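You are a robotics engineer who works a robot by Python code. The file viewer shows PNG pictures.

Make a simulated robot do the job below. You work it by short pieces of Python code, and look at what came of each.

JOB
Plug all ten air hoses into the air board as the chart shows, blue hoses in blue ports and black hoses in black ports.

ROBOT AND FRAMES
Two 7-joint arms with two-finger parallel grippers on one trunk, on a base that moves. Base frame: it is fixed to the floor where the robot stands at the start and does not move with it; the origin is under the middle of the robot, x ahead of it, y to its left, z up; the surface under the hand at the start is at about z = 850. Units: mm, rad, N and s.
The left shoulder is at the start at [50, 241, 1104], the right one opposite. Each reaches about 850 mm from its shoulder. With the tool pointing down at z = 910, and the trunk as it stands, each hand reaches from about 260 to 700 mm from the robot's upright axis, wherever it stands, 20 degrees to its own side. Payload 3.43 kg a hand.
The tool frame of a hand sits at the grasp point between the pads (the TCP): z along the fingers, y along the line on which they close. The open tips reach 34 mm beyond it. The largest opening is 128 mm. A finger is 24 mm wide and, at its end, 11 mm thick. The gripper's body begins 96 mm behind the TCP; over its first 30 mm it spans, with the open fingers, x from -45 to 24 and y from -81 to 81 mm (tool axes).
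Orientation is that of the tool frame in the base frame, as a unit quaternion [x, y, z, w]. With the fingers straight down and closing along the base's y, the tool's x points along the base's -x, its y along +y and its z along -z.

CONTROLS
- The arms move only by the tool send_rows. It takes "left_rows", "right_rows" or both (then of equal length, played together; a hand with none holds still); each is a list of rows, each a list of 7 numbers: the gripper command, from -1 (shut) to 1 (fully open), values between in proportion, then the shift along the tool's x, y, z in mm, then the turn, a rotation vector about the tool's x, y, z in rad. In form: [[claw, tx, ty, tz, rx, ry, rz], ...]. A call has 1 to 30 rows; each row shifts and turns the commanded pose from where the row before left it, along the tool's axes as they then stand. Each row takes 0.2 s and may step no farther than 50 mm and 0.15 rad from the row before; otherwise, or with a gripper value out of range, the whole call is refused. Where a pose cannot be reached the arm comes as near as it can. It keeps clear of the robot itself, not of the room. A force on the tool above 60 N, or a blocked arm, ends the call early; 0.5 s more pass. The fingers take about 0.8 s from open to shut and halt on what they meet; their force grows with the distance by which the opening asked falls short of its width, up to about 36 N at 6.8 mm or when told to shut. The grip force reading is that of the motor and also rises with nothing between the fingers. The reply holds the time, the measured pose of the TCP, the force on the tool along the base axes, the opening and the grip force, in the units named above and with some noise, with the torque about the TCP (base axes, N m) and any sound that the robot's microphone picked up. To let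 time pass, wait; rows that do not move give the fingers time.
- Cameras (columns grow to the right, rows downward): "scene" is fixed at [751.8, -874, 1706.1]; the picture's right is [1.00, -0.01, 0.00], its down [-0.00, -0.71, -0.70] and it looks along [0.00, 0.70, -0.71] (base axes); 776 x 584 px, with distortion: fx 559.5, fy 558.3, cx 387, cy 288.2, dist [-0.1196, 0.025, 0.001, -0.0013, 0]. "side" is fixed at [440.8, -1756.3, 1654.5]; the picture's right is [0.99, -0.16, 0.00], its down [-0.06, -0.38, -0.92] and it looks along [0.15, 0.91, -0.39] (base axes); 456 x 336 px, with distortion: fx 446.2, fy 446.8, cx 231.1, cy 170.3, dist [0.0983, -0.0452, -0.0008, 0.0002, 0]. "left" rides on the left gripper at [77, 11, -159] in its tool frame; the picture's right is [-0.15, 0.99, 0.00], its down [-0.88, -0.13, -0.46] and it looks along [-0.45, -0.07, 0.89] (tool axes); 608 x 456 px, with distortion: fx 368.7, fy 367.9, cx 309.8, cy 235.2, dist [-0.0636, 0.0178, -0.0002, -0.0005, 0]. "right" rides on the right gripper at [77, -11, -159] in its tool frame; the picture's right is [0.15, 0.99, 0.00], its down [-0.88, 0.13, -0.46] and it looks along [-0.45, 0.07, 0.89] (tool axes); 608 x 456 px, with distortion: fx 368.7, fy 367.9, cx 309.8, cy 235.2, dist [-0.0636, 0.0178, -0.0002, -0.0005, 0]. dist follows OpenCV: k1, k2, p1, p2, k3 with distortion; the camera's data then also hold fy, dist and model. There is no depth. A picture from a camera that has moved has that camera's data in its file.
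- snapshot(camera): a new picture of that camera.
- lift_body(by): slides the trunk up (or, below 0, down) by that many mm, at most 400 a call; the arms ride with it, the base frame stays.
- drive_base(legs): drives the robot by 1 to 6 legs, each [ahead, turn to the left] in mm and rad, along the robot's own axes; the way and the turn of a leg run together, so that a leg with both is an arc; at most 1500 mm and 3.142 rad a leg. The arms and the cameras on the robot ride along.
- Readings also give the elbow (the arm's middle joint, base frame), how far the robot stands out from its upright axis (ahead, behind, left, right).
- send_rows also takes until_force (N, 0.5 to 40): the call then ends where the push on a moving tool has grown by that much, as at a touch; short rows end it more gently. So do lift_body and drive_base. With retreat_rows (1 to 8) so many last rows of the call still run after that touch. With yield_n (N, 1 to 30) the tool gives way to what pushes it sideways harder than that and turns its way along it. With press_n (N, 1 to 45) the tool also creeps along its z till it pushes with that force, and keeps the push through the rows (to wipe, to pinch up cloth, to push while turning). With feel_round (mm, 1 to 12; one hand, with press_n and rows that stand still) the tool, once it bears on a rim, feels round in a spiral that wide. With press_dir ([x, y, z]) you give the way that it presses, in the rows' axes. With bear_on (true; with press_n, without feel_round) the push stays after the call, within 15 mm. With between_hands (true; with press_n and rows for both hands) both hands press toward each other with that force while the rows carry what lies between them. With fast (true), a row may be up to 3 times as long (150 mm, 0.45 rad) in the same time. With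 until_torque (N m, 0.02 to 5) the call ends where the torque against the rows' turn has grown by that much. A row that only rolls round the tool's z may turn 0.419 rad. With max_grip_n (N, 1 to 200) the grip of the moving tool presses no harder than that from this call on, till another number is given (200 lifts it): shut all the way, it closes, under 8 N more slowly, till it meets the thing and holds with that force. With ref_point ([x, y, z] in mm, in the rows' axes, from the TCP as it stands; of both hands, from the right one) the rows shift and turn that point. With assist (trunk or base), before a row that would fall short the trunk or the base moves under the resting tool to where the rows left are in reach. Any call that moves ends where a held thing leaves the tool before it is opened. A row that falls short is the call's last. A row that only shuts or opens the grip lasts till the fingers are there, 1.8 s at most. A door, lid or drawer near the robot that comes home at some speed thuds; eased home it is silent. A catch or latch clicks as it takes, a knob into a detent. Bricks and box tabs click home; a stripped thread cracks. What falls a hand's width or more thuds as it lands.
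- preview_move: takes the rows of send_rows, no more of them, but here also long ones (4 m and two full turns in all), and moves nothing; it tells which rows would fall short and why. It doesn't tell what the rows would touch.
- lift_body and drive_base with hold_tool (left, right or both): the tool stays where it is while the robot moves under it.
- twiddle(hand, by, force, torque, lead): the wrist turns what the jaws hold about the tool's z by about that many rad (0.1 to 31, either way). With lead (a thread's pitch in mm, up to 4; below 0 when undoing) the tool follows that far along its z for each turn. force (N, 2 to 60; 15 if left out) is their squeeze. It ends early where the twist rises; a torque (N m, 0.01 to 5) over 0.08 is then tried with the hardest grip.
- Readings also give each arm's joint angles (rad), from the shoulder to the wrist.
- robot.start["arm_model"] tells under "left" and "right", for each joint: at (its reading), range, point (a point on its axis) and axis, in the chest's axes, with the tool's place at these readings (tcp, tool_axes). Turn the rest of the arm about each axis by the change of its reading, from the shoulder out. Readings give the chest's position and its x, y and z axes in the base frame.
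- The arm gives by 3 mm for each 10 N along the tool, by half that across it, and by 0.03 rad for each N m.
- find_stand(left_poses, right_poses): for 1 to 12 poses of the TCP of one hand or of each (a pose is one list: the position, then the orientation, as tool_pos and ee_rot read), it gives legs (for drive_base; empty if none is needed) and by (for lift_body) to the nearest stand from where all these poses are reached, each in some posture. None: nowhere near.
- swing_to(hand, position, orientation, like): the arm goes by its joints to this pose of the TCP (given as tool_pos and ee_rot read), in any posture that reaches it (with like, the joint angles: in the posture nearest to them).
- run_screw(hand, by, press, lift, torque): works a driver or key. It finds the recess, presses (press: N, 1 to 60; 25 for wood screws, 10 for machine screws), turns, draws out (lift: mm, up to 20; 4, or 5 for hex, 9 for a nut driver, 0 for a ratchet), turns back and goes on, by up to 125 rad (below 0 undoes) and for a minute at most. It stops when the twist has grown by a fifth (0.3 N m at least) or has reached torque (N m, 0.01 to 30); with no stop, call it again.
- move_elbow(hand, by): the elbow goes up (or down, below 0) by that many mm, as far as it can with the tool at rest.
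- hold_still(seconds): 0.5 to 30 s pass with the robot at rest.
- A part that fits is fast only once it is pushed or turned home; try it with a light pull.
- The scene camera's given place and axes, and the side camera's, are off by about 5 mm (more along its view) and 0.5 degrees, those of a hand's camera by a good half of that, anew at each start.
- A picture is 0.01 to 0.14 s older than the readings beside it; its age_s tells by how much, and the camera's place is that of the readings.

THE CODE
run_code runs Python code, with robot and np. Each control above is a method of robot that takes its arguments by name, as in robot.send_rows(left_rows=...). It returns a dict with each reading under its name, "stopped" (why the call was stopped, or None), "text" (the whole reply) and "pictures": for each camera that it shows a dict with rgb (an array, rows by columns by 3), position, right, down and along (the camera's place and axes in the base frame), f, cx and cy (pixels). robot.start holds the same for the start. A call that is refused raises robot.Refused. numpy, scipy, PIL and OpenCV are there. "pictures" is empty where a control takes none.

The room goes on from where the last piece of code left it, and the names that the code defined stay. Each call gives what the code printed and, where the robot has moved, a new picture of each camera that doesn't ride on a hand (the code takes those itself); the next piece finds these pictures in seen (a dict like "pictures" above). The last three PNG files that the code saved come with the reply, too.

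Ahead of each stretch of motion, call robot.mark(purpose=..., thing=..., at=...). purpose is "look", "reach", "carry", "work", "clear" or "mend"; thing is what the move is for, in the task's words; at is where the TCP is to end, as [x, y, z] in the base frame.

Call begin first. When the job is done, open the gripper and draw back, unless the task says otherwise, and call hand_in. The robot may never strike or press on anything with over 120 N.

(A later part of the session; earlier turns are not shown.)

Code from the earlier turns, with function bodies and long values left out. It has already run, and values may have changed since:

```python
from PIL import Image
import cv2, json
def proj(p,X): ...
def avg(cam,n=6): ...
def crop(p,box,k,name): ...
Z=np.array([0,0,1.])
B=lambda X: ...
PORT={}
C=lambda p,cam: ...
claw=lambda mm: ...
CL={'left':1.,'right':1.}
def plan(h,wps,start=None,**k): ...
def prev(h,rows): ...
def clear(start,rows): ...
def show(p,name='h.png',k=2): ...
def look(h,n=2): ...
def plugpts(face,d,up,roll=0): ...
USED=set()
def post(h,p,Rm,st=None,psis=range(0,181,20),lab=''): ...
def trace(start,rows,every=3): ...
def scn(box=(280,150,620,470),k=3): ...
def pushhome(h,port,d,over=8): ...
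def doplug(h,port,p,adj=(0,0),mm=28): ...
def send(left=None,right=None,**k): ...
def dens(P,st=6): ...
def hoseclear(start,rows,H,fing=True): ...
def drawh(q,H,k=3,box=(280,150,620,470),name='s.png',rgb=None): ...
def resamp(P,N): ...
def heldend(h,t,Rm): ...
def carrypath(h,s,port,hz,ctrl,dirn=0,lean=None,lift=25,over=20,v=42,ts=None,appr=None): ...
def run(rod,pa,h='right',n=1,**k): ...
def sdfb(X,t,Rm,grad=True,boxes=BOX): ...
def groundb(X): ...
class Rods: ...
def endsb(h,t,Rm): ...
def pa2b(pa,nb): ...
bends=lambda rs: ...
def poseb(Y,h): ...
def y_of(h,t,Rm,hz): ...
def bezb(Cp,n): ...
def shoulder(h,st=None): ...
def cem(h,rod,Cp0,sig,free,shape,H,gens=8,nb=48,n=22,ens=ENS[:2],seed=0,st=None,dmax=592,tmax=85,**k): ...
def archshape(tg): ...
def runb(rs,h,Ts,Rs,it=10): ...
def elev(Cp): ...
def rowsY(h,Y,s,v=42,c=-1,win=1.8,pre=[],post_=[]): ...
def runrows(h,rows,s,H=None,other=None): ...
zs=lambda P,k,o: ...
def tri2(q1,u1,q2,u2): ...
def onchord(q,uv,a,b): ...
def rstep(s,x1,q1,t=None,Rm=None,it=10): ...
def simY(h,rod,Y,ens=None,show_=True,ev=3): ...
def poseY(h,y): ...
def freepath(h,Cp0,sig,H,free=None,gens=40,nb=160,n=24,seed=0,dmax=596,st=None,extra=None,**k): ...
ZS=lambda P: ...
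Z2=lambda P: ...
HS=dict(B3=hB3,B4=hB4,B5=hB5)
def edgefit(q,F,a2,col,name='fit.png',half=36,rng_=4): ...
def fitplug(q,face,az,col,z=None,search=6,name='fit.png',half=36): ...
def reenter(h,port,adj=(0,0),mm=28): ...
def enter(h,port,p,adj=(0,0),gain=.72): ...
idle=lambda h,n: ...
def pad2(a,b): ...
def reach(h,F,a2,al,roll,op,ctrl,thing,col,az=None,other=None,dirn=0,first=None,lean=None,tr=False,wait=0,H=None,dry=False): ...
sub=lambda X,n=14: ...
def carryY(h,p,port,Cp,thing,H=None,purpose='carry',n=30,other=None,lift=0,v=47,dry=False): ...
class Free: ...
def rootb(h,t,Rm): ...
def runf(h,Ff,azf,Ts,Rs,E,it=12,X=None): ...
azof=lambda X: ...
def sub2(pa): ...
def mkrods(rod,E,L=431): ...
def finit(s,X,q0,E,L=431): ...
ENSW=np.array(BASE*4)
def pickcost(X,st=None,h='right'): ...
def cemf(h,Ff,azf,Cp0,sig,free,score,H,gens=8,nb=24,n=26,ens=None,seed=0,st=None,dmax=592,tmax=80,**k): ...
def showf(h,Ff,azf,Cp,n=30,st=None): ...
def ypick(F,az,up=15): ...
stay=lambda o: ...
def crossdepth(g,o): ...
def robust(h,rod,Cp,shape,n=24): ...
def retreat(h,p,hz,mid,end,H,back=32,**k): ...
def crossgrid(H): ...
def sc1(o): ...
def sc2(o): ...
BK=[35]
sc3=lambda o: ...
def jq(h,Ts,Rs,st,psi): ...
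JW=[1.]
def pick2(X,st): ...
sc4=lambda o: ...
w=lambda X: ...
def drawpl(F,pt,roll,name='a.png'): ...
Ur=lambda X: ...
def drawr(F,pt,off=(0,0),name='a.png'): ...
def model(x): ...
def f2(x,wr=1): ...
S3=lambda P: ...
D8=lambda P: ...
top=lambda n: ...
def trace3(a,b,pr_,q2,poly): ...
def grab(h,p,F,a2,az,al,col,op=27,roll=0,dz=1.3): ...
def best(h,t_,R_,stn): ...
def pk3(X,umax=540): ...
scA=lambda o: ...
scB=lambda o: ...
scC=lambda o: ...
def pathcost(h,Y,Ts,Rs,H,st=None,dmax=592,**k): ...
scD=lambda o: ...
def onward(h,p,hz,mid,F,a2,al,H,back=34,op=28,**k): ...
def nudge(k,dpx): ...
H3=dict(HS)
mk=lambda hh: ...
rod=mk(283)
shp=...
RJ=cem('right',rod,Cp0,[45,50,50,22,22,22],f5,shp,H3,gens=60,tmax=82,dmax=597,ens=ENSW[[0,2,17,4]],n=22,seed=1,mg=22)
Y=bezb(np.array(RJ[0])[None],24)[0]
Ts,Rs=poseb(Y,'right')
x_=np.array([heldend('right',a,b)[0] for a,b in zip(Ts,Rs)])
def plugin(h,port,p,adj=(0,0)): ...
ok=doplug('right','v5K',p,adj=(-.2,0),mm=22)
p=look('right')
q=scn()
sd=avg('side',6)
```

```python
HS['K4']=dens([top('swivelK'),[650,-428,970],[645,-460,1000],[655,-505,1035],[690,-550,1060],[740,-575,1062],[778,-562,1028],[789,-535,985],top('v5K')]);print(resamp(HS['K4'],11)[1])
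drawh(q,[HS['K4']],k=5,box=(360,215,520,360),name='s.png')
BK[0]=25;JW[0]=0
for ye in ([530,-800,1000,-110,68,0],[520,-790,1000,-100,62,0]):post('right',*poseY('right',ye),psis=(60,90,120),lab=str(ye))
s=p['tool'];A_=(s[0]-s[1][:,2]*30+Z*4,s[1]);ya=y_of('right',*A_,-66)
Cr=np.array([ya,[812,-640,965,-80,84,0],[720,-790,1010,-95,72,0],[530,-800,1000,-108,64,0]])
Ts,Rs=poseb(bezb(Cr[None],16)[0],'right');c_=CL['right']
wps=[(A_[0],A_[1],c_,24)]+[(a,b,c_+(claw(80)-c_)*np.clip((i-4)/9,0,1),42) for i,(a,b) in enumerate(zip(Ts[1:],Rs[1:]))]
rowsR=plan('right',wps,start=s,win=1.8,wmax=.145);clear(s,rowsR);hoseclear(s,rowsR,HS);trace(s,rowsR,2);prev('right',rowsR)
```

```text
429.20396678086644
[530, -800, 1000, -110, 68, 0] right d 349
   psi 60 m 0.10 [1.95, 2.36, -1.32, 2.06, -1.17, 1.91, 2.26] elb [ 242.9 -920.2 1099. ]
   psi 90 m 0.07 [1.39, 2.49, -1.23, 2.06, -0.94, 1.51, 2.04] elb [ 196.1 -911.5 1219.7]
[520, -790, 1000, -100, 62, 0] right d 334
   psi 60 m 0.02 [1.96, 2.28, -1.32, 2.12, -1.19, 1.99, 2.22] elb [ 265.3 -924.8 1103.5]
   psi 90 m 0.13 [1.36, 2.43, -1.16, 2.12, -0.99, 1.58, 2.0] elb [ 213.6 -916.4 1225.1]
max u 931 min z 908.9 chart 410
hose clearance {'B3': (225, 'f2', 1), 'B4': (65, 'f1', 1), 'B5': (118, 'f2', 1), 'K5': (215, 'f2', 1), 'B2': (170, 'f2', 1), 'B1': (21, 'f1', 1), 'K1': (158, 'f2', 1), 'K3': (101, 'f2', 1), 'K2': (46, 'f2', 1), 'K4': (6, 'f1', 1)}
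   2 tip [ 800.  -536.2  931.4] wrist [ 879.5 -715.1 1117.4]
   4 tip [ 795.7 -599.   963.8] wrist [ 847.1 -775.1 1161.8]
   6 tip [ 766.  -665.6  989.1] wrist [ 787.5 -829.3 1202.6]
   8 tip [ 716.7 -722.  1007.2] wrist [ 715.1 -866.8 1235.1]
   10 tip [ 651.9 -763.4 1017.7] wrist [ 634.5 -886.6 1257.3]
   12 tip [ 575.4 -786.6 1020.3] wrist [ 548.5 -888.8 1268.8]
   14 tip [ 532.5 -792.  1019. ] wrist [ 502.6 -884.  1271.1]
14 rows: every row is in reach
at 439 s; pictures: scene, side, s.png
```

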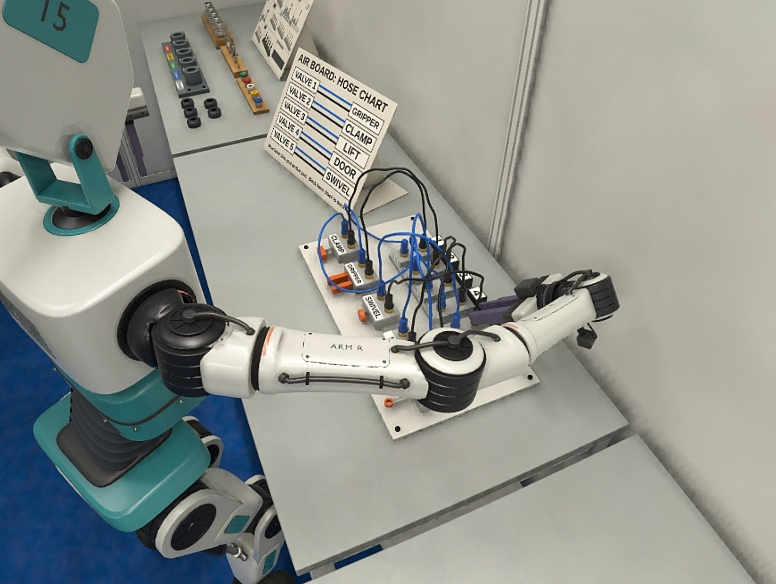

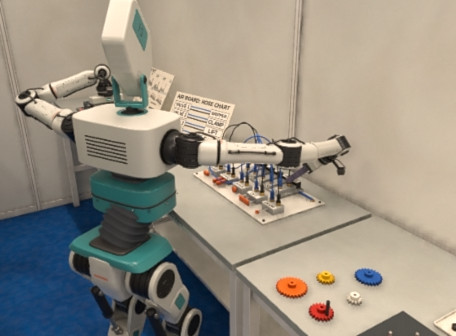

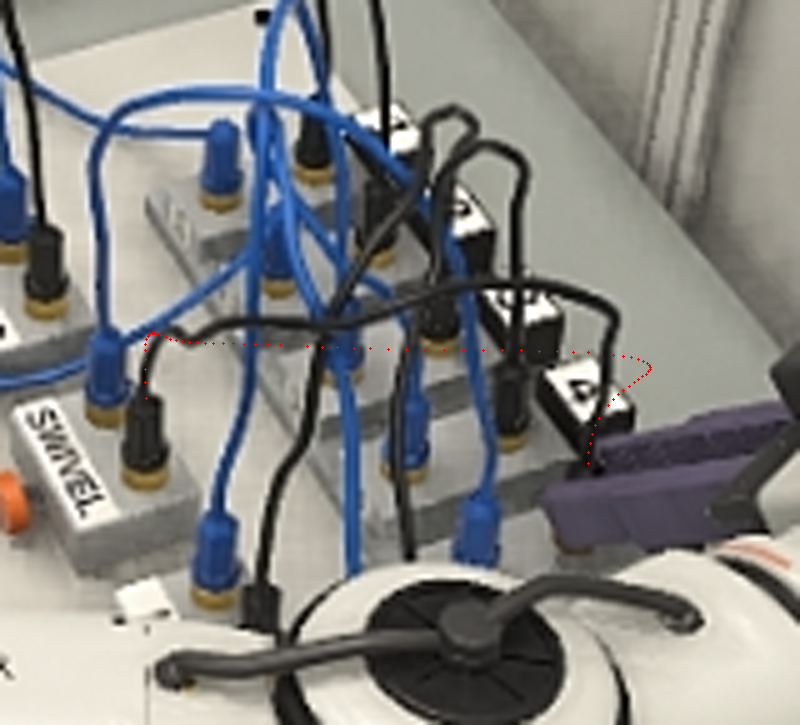

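```python
robot.mark(purpose='clear',thing='air board',at=B(Ts[-1]).tolist())
r=send(right=rowsR)
pr=look('right',8);show(pr,'h.png');q=scn(box=(250,40,560,450),k=3);sd=avg('side',8);qd=C(sd,'side');crop(sd,(190,110,330,225),8,'a.png')
```

```text
t 441.9 ['stops so far: 1']
   right [ 528.8 -802.2 1047.9] F [-0.3  1.2  0.3] open 80.0 q [1.71, 2.37, -1.25, 2.08, -1.13, 1.78, 2.21] elb [ 231.9 -926.4 1148.3]
at 442 s; pictures: scene, side, h.png, s.png, a.png
```

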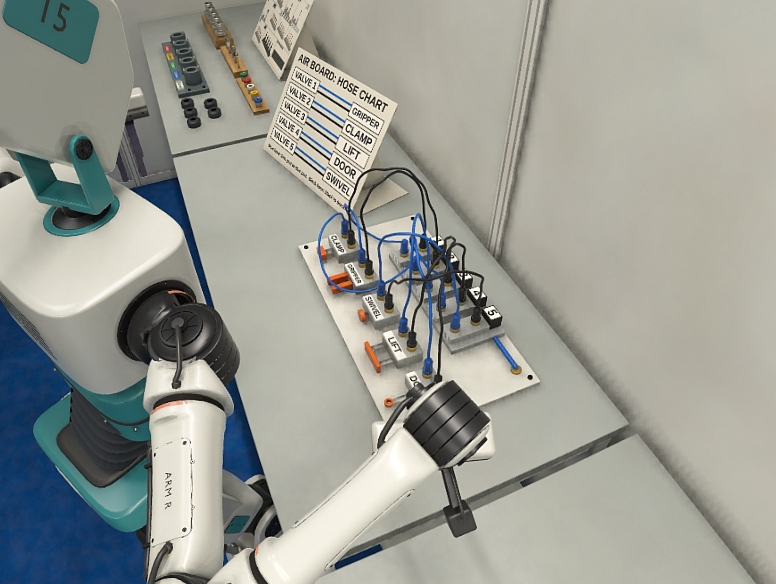

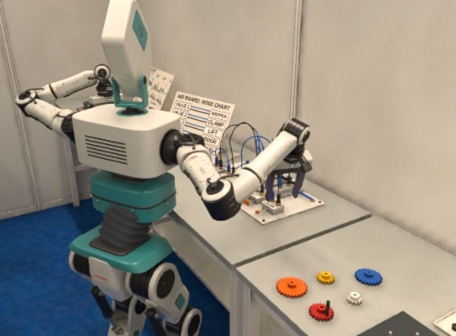

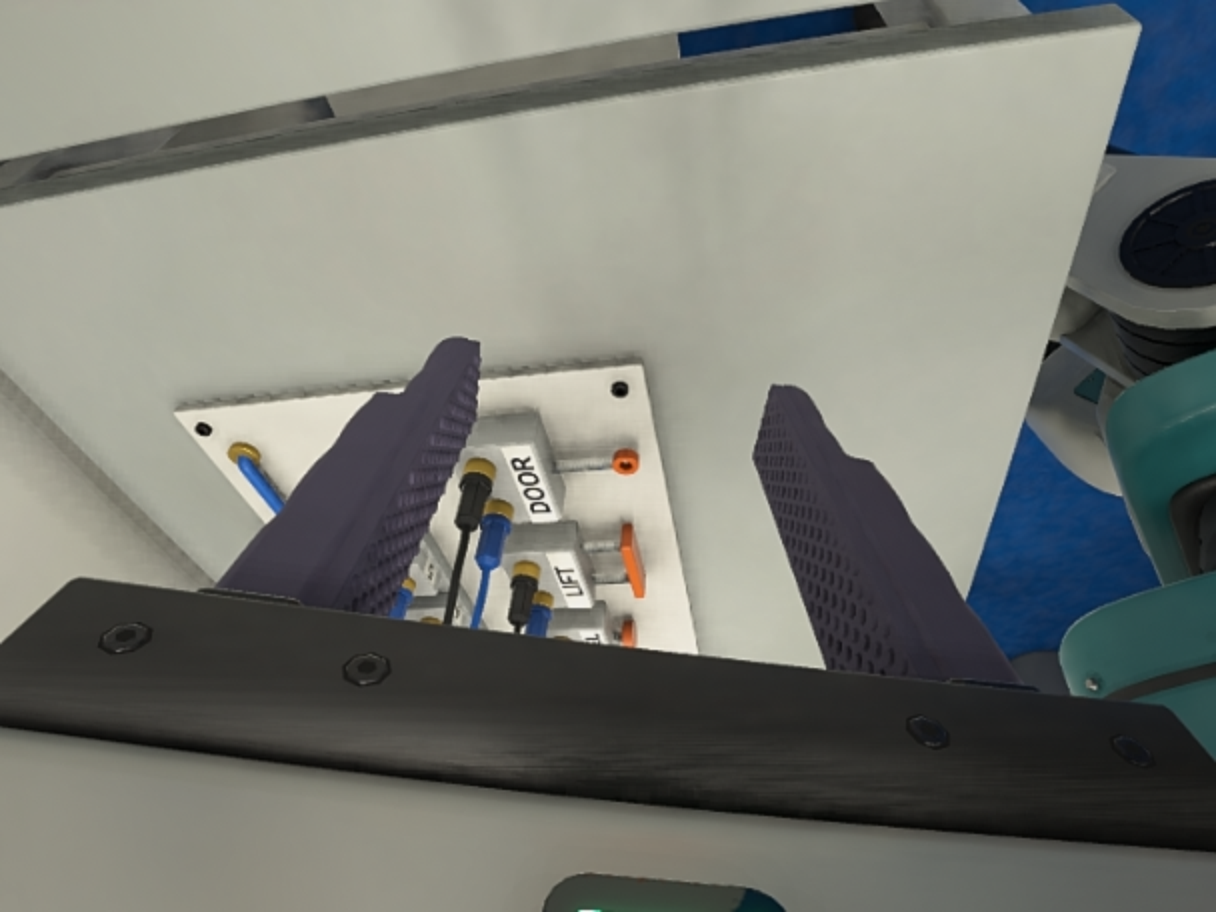

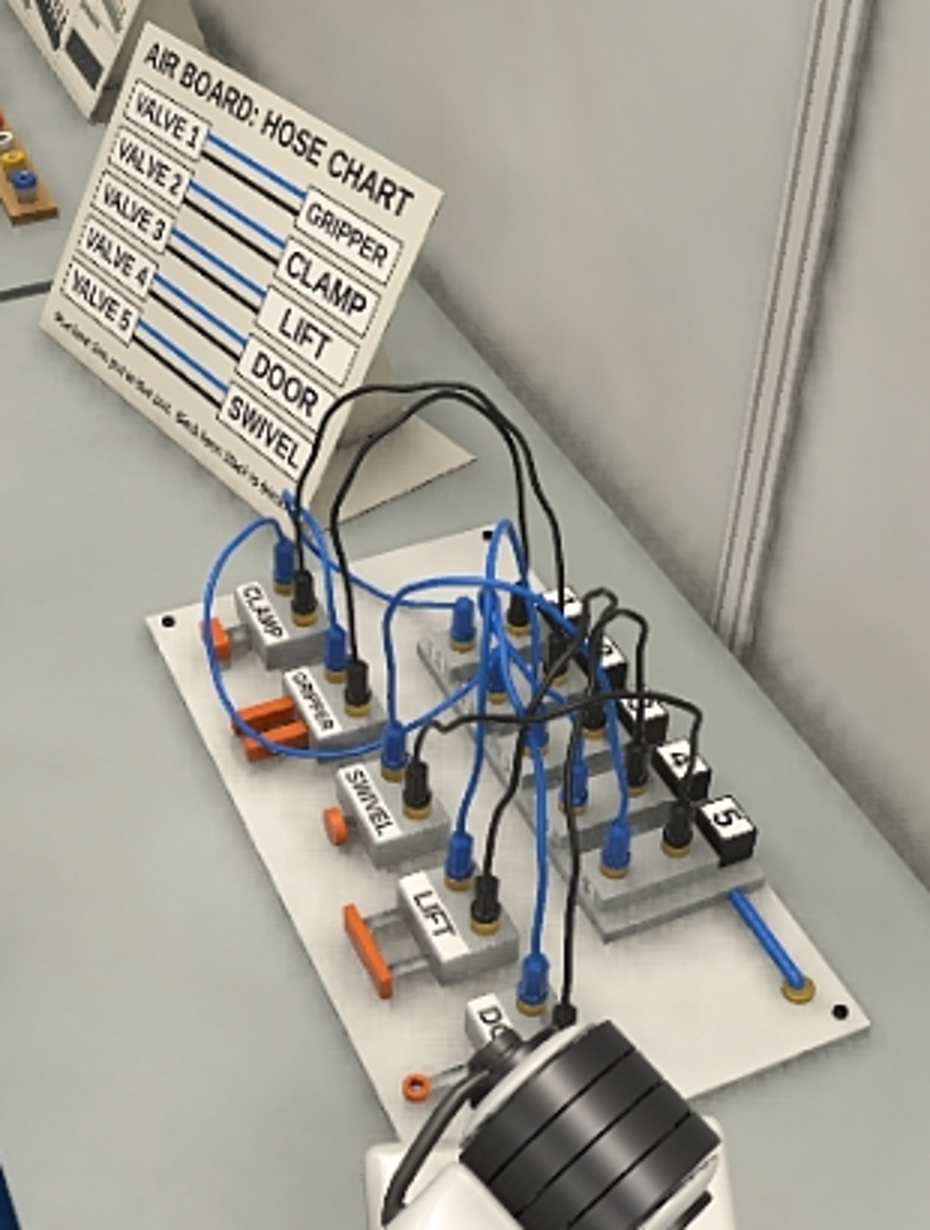

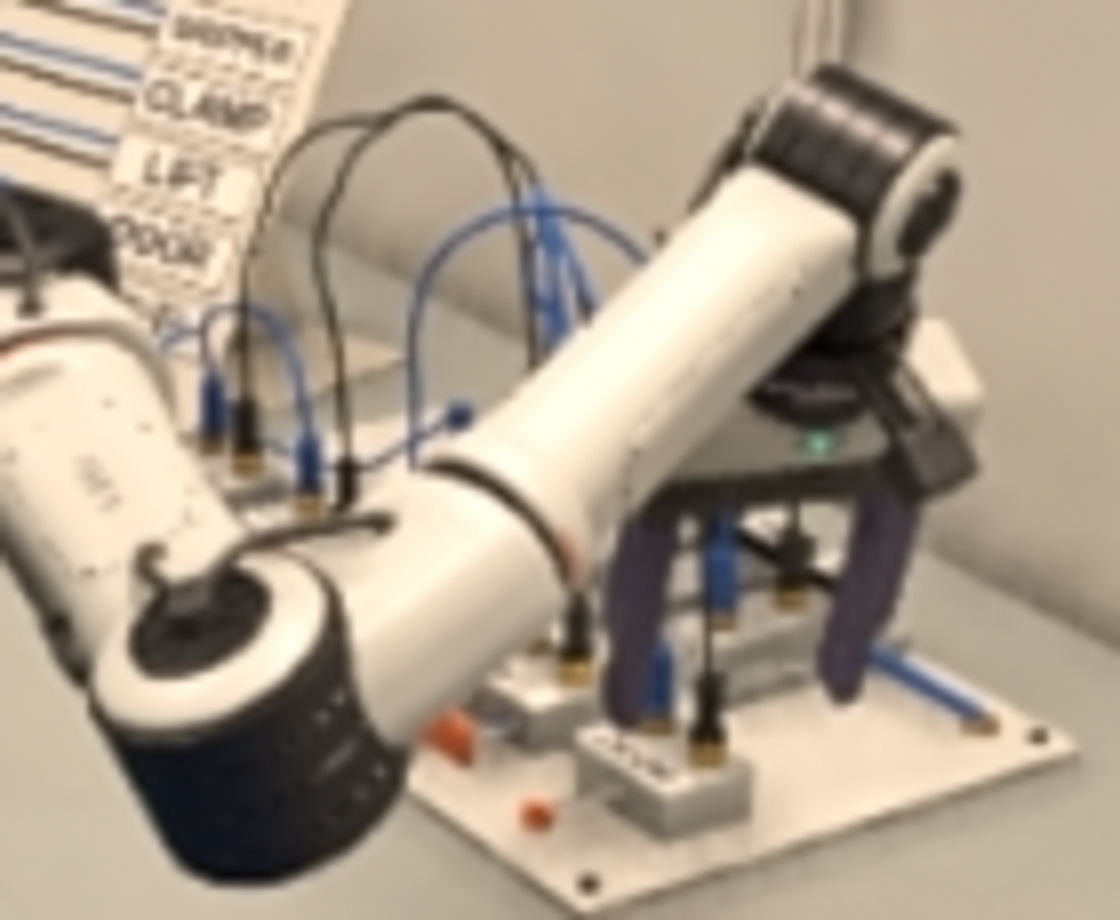

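```python
S=avg('scene',8);q=C(S,'scene');qr=C(pr,'right');tiles=[]
order=['gripB','v1B','gripK','v1K','clampB','v2B','clampK','v2K','liftB','v3B','liftK','v3K','doorB','v4B','doorK','v4K','swivelB','v5B','swivelK','v5K']
for n in order:
    qq=qr if n=='doorK' else q;hw=22 if n=='doorK' else 14;k=224/(2*hw);c=np.round(proj(qq,B(PORT[n]+Z*10))).astype(int).ravel();o_=c-hw
    im=cv2.resize(qq['rgb'][o_[1]:o_[1]+2*hw,o_[0]:o_[0]+2*hw],(224,224),interpolation=cv2.INTER_CUBIC);im=(255*(im/255.)**.7).astype(np.uint8).copy()
    b,_=plugpts(PORT[n],-Z,np.array([1.,0,0]));cv2.polylines(im,[cv2.convexHull(np.round((proj(qq,B(b))-o_+.5)*k-.5).astype(np.int32))],True,(255,255,0),1);cv2.putText(im,n,(3,16),0,.55,(255,0,0),2);tiles.append(im)
Image.fromarray(np.vstack([np.hstack(tiles[i:i+4]) for i in range(0,20,4)])).save('a.png')
s0=robot.start['pictures']['scene']['rgb'];Image.fromarray(np.hstack([s0,S['rgb'].astype(np.uint8)])).save('s.png');print(sorted(USED),len(USED))
```

```text
['clampB', 'clampK', 'doorB', 'doorK', 'gripB', 'gripK', 'liftB', 'liftK', 'swivelB', 'swivelK', 'v1B', 'v1K', 'v2B', 'v2K', 'v3B', 'v3K', 'v4B', 'v4K', 'v5B', 'v5K'] 20
at 442 s; pictures: a.png, s.png
```

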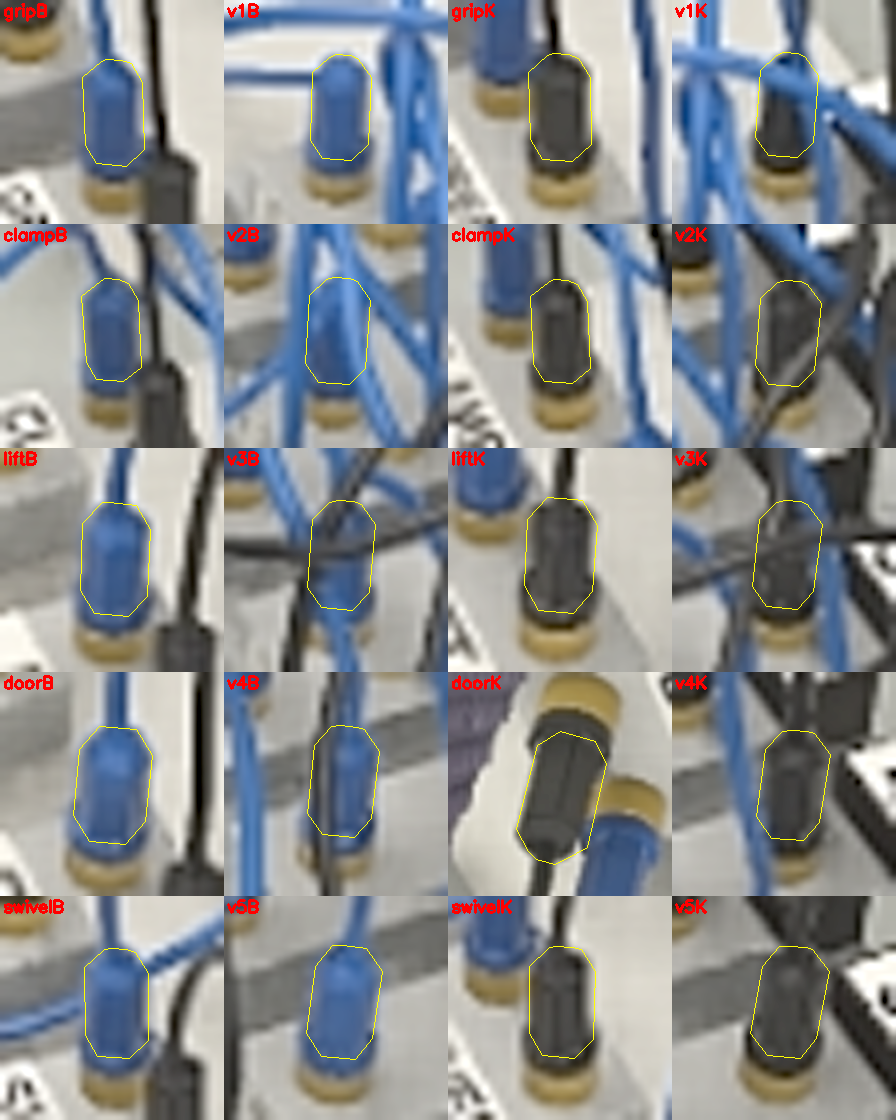

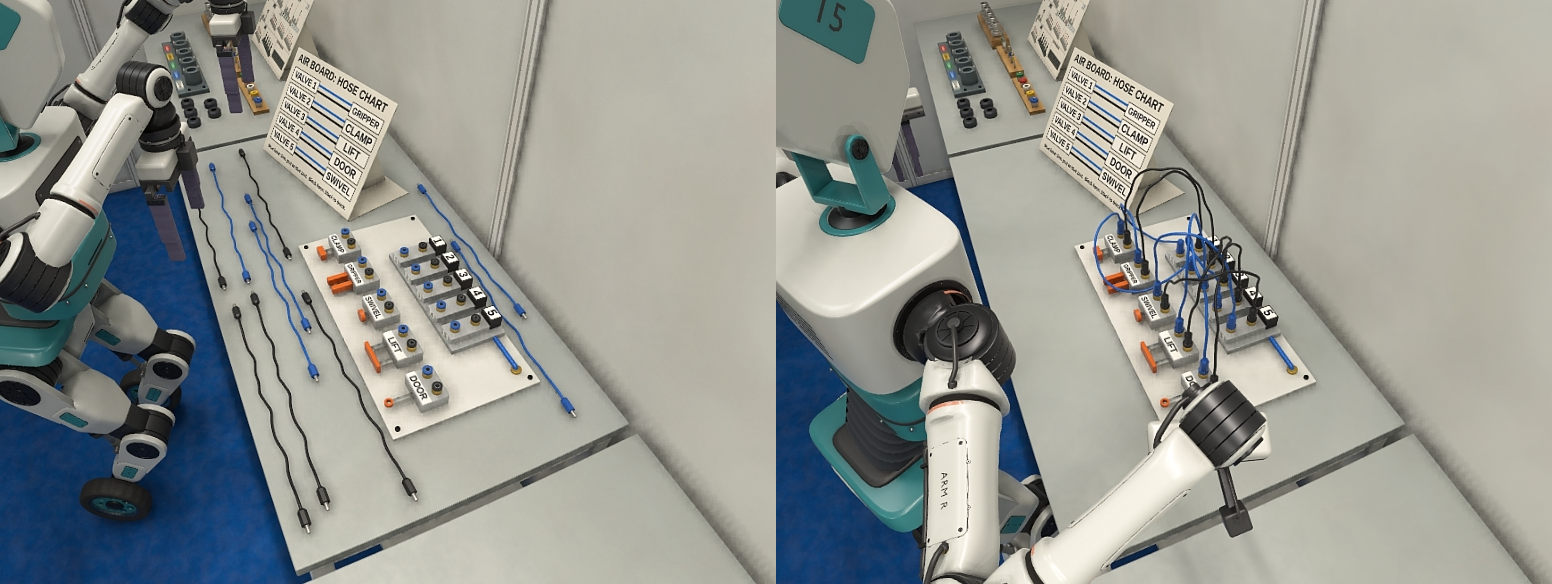

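Request:
hand_in()

```text
Handed in.
```

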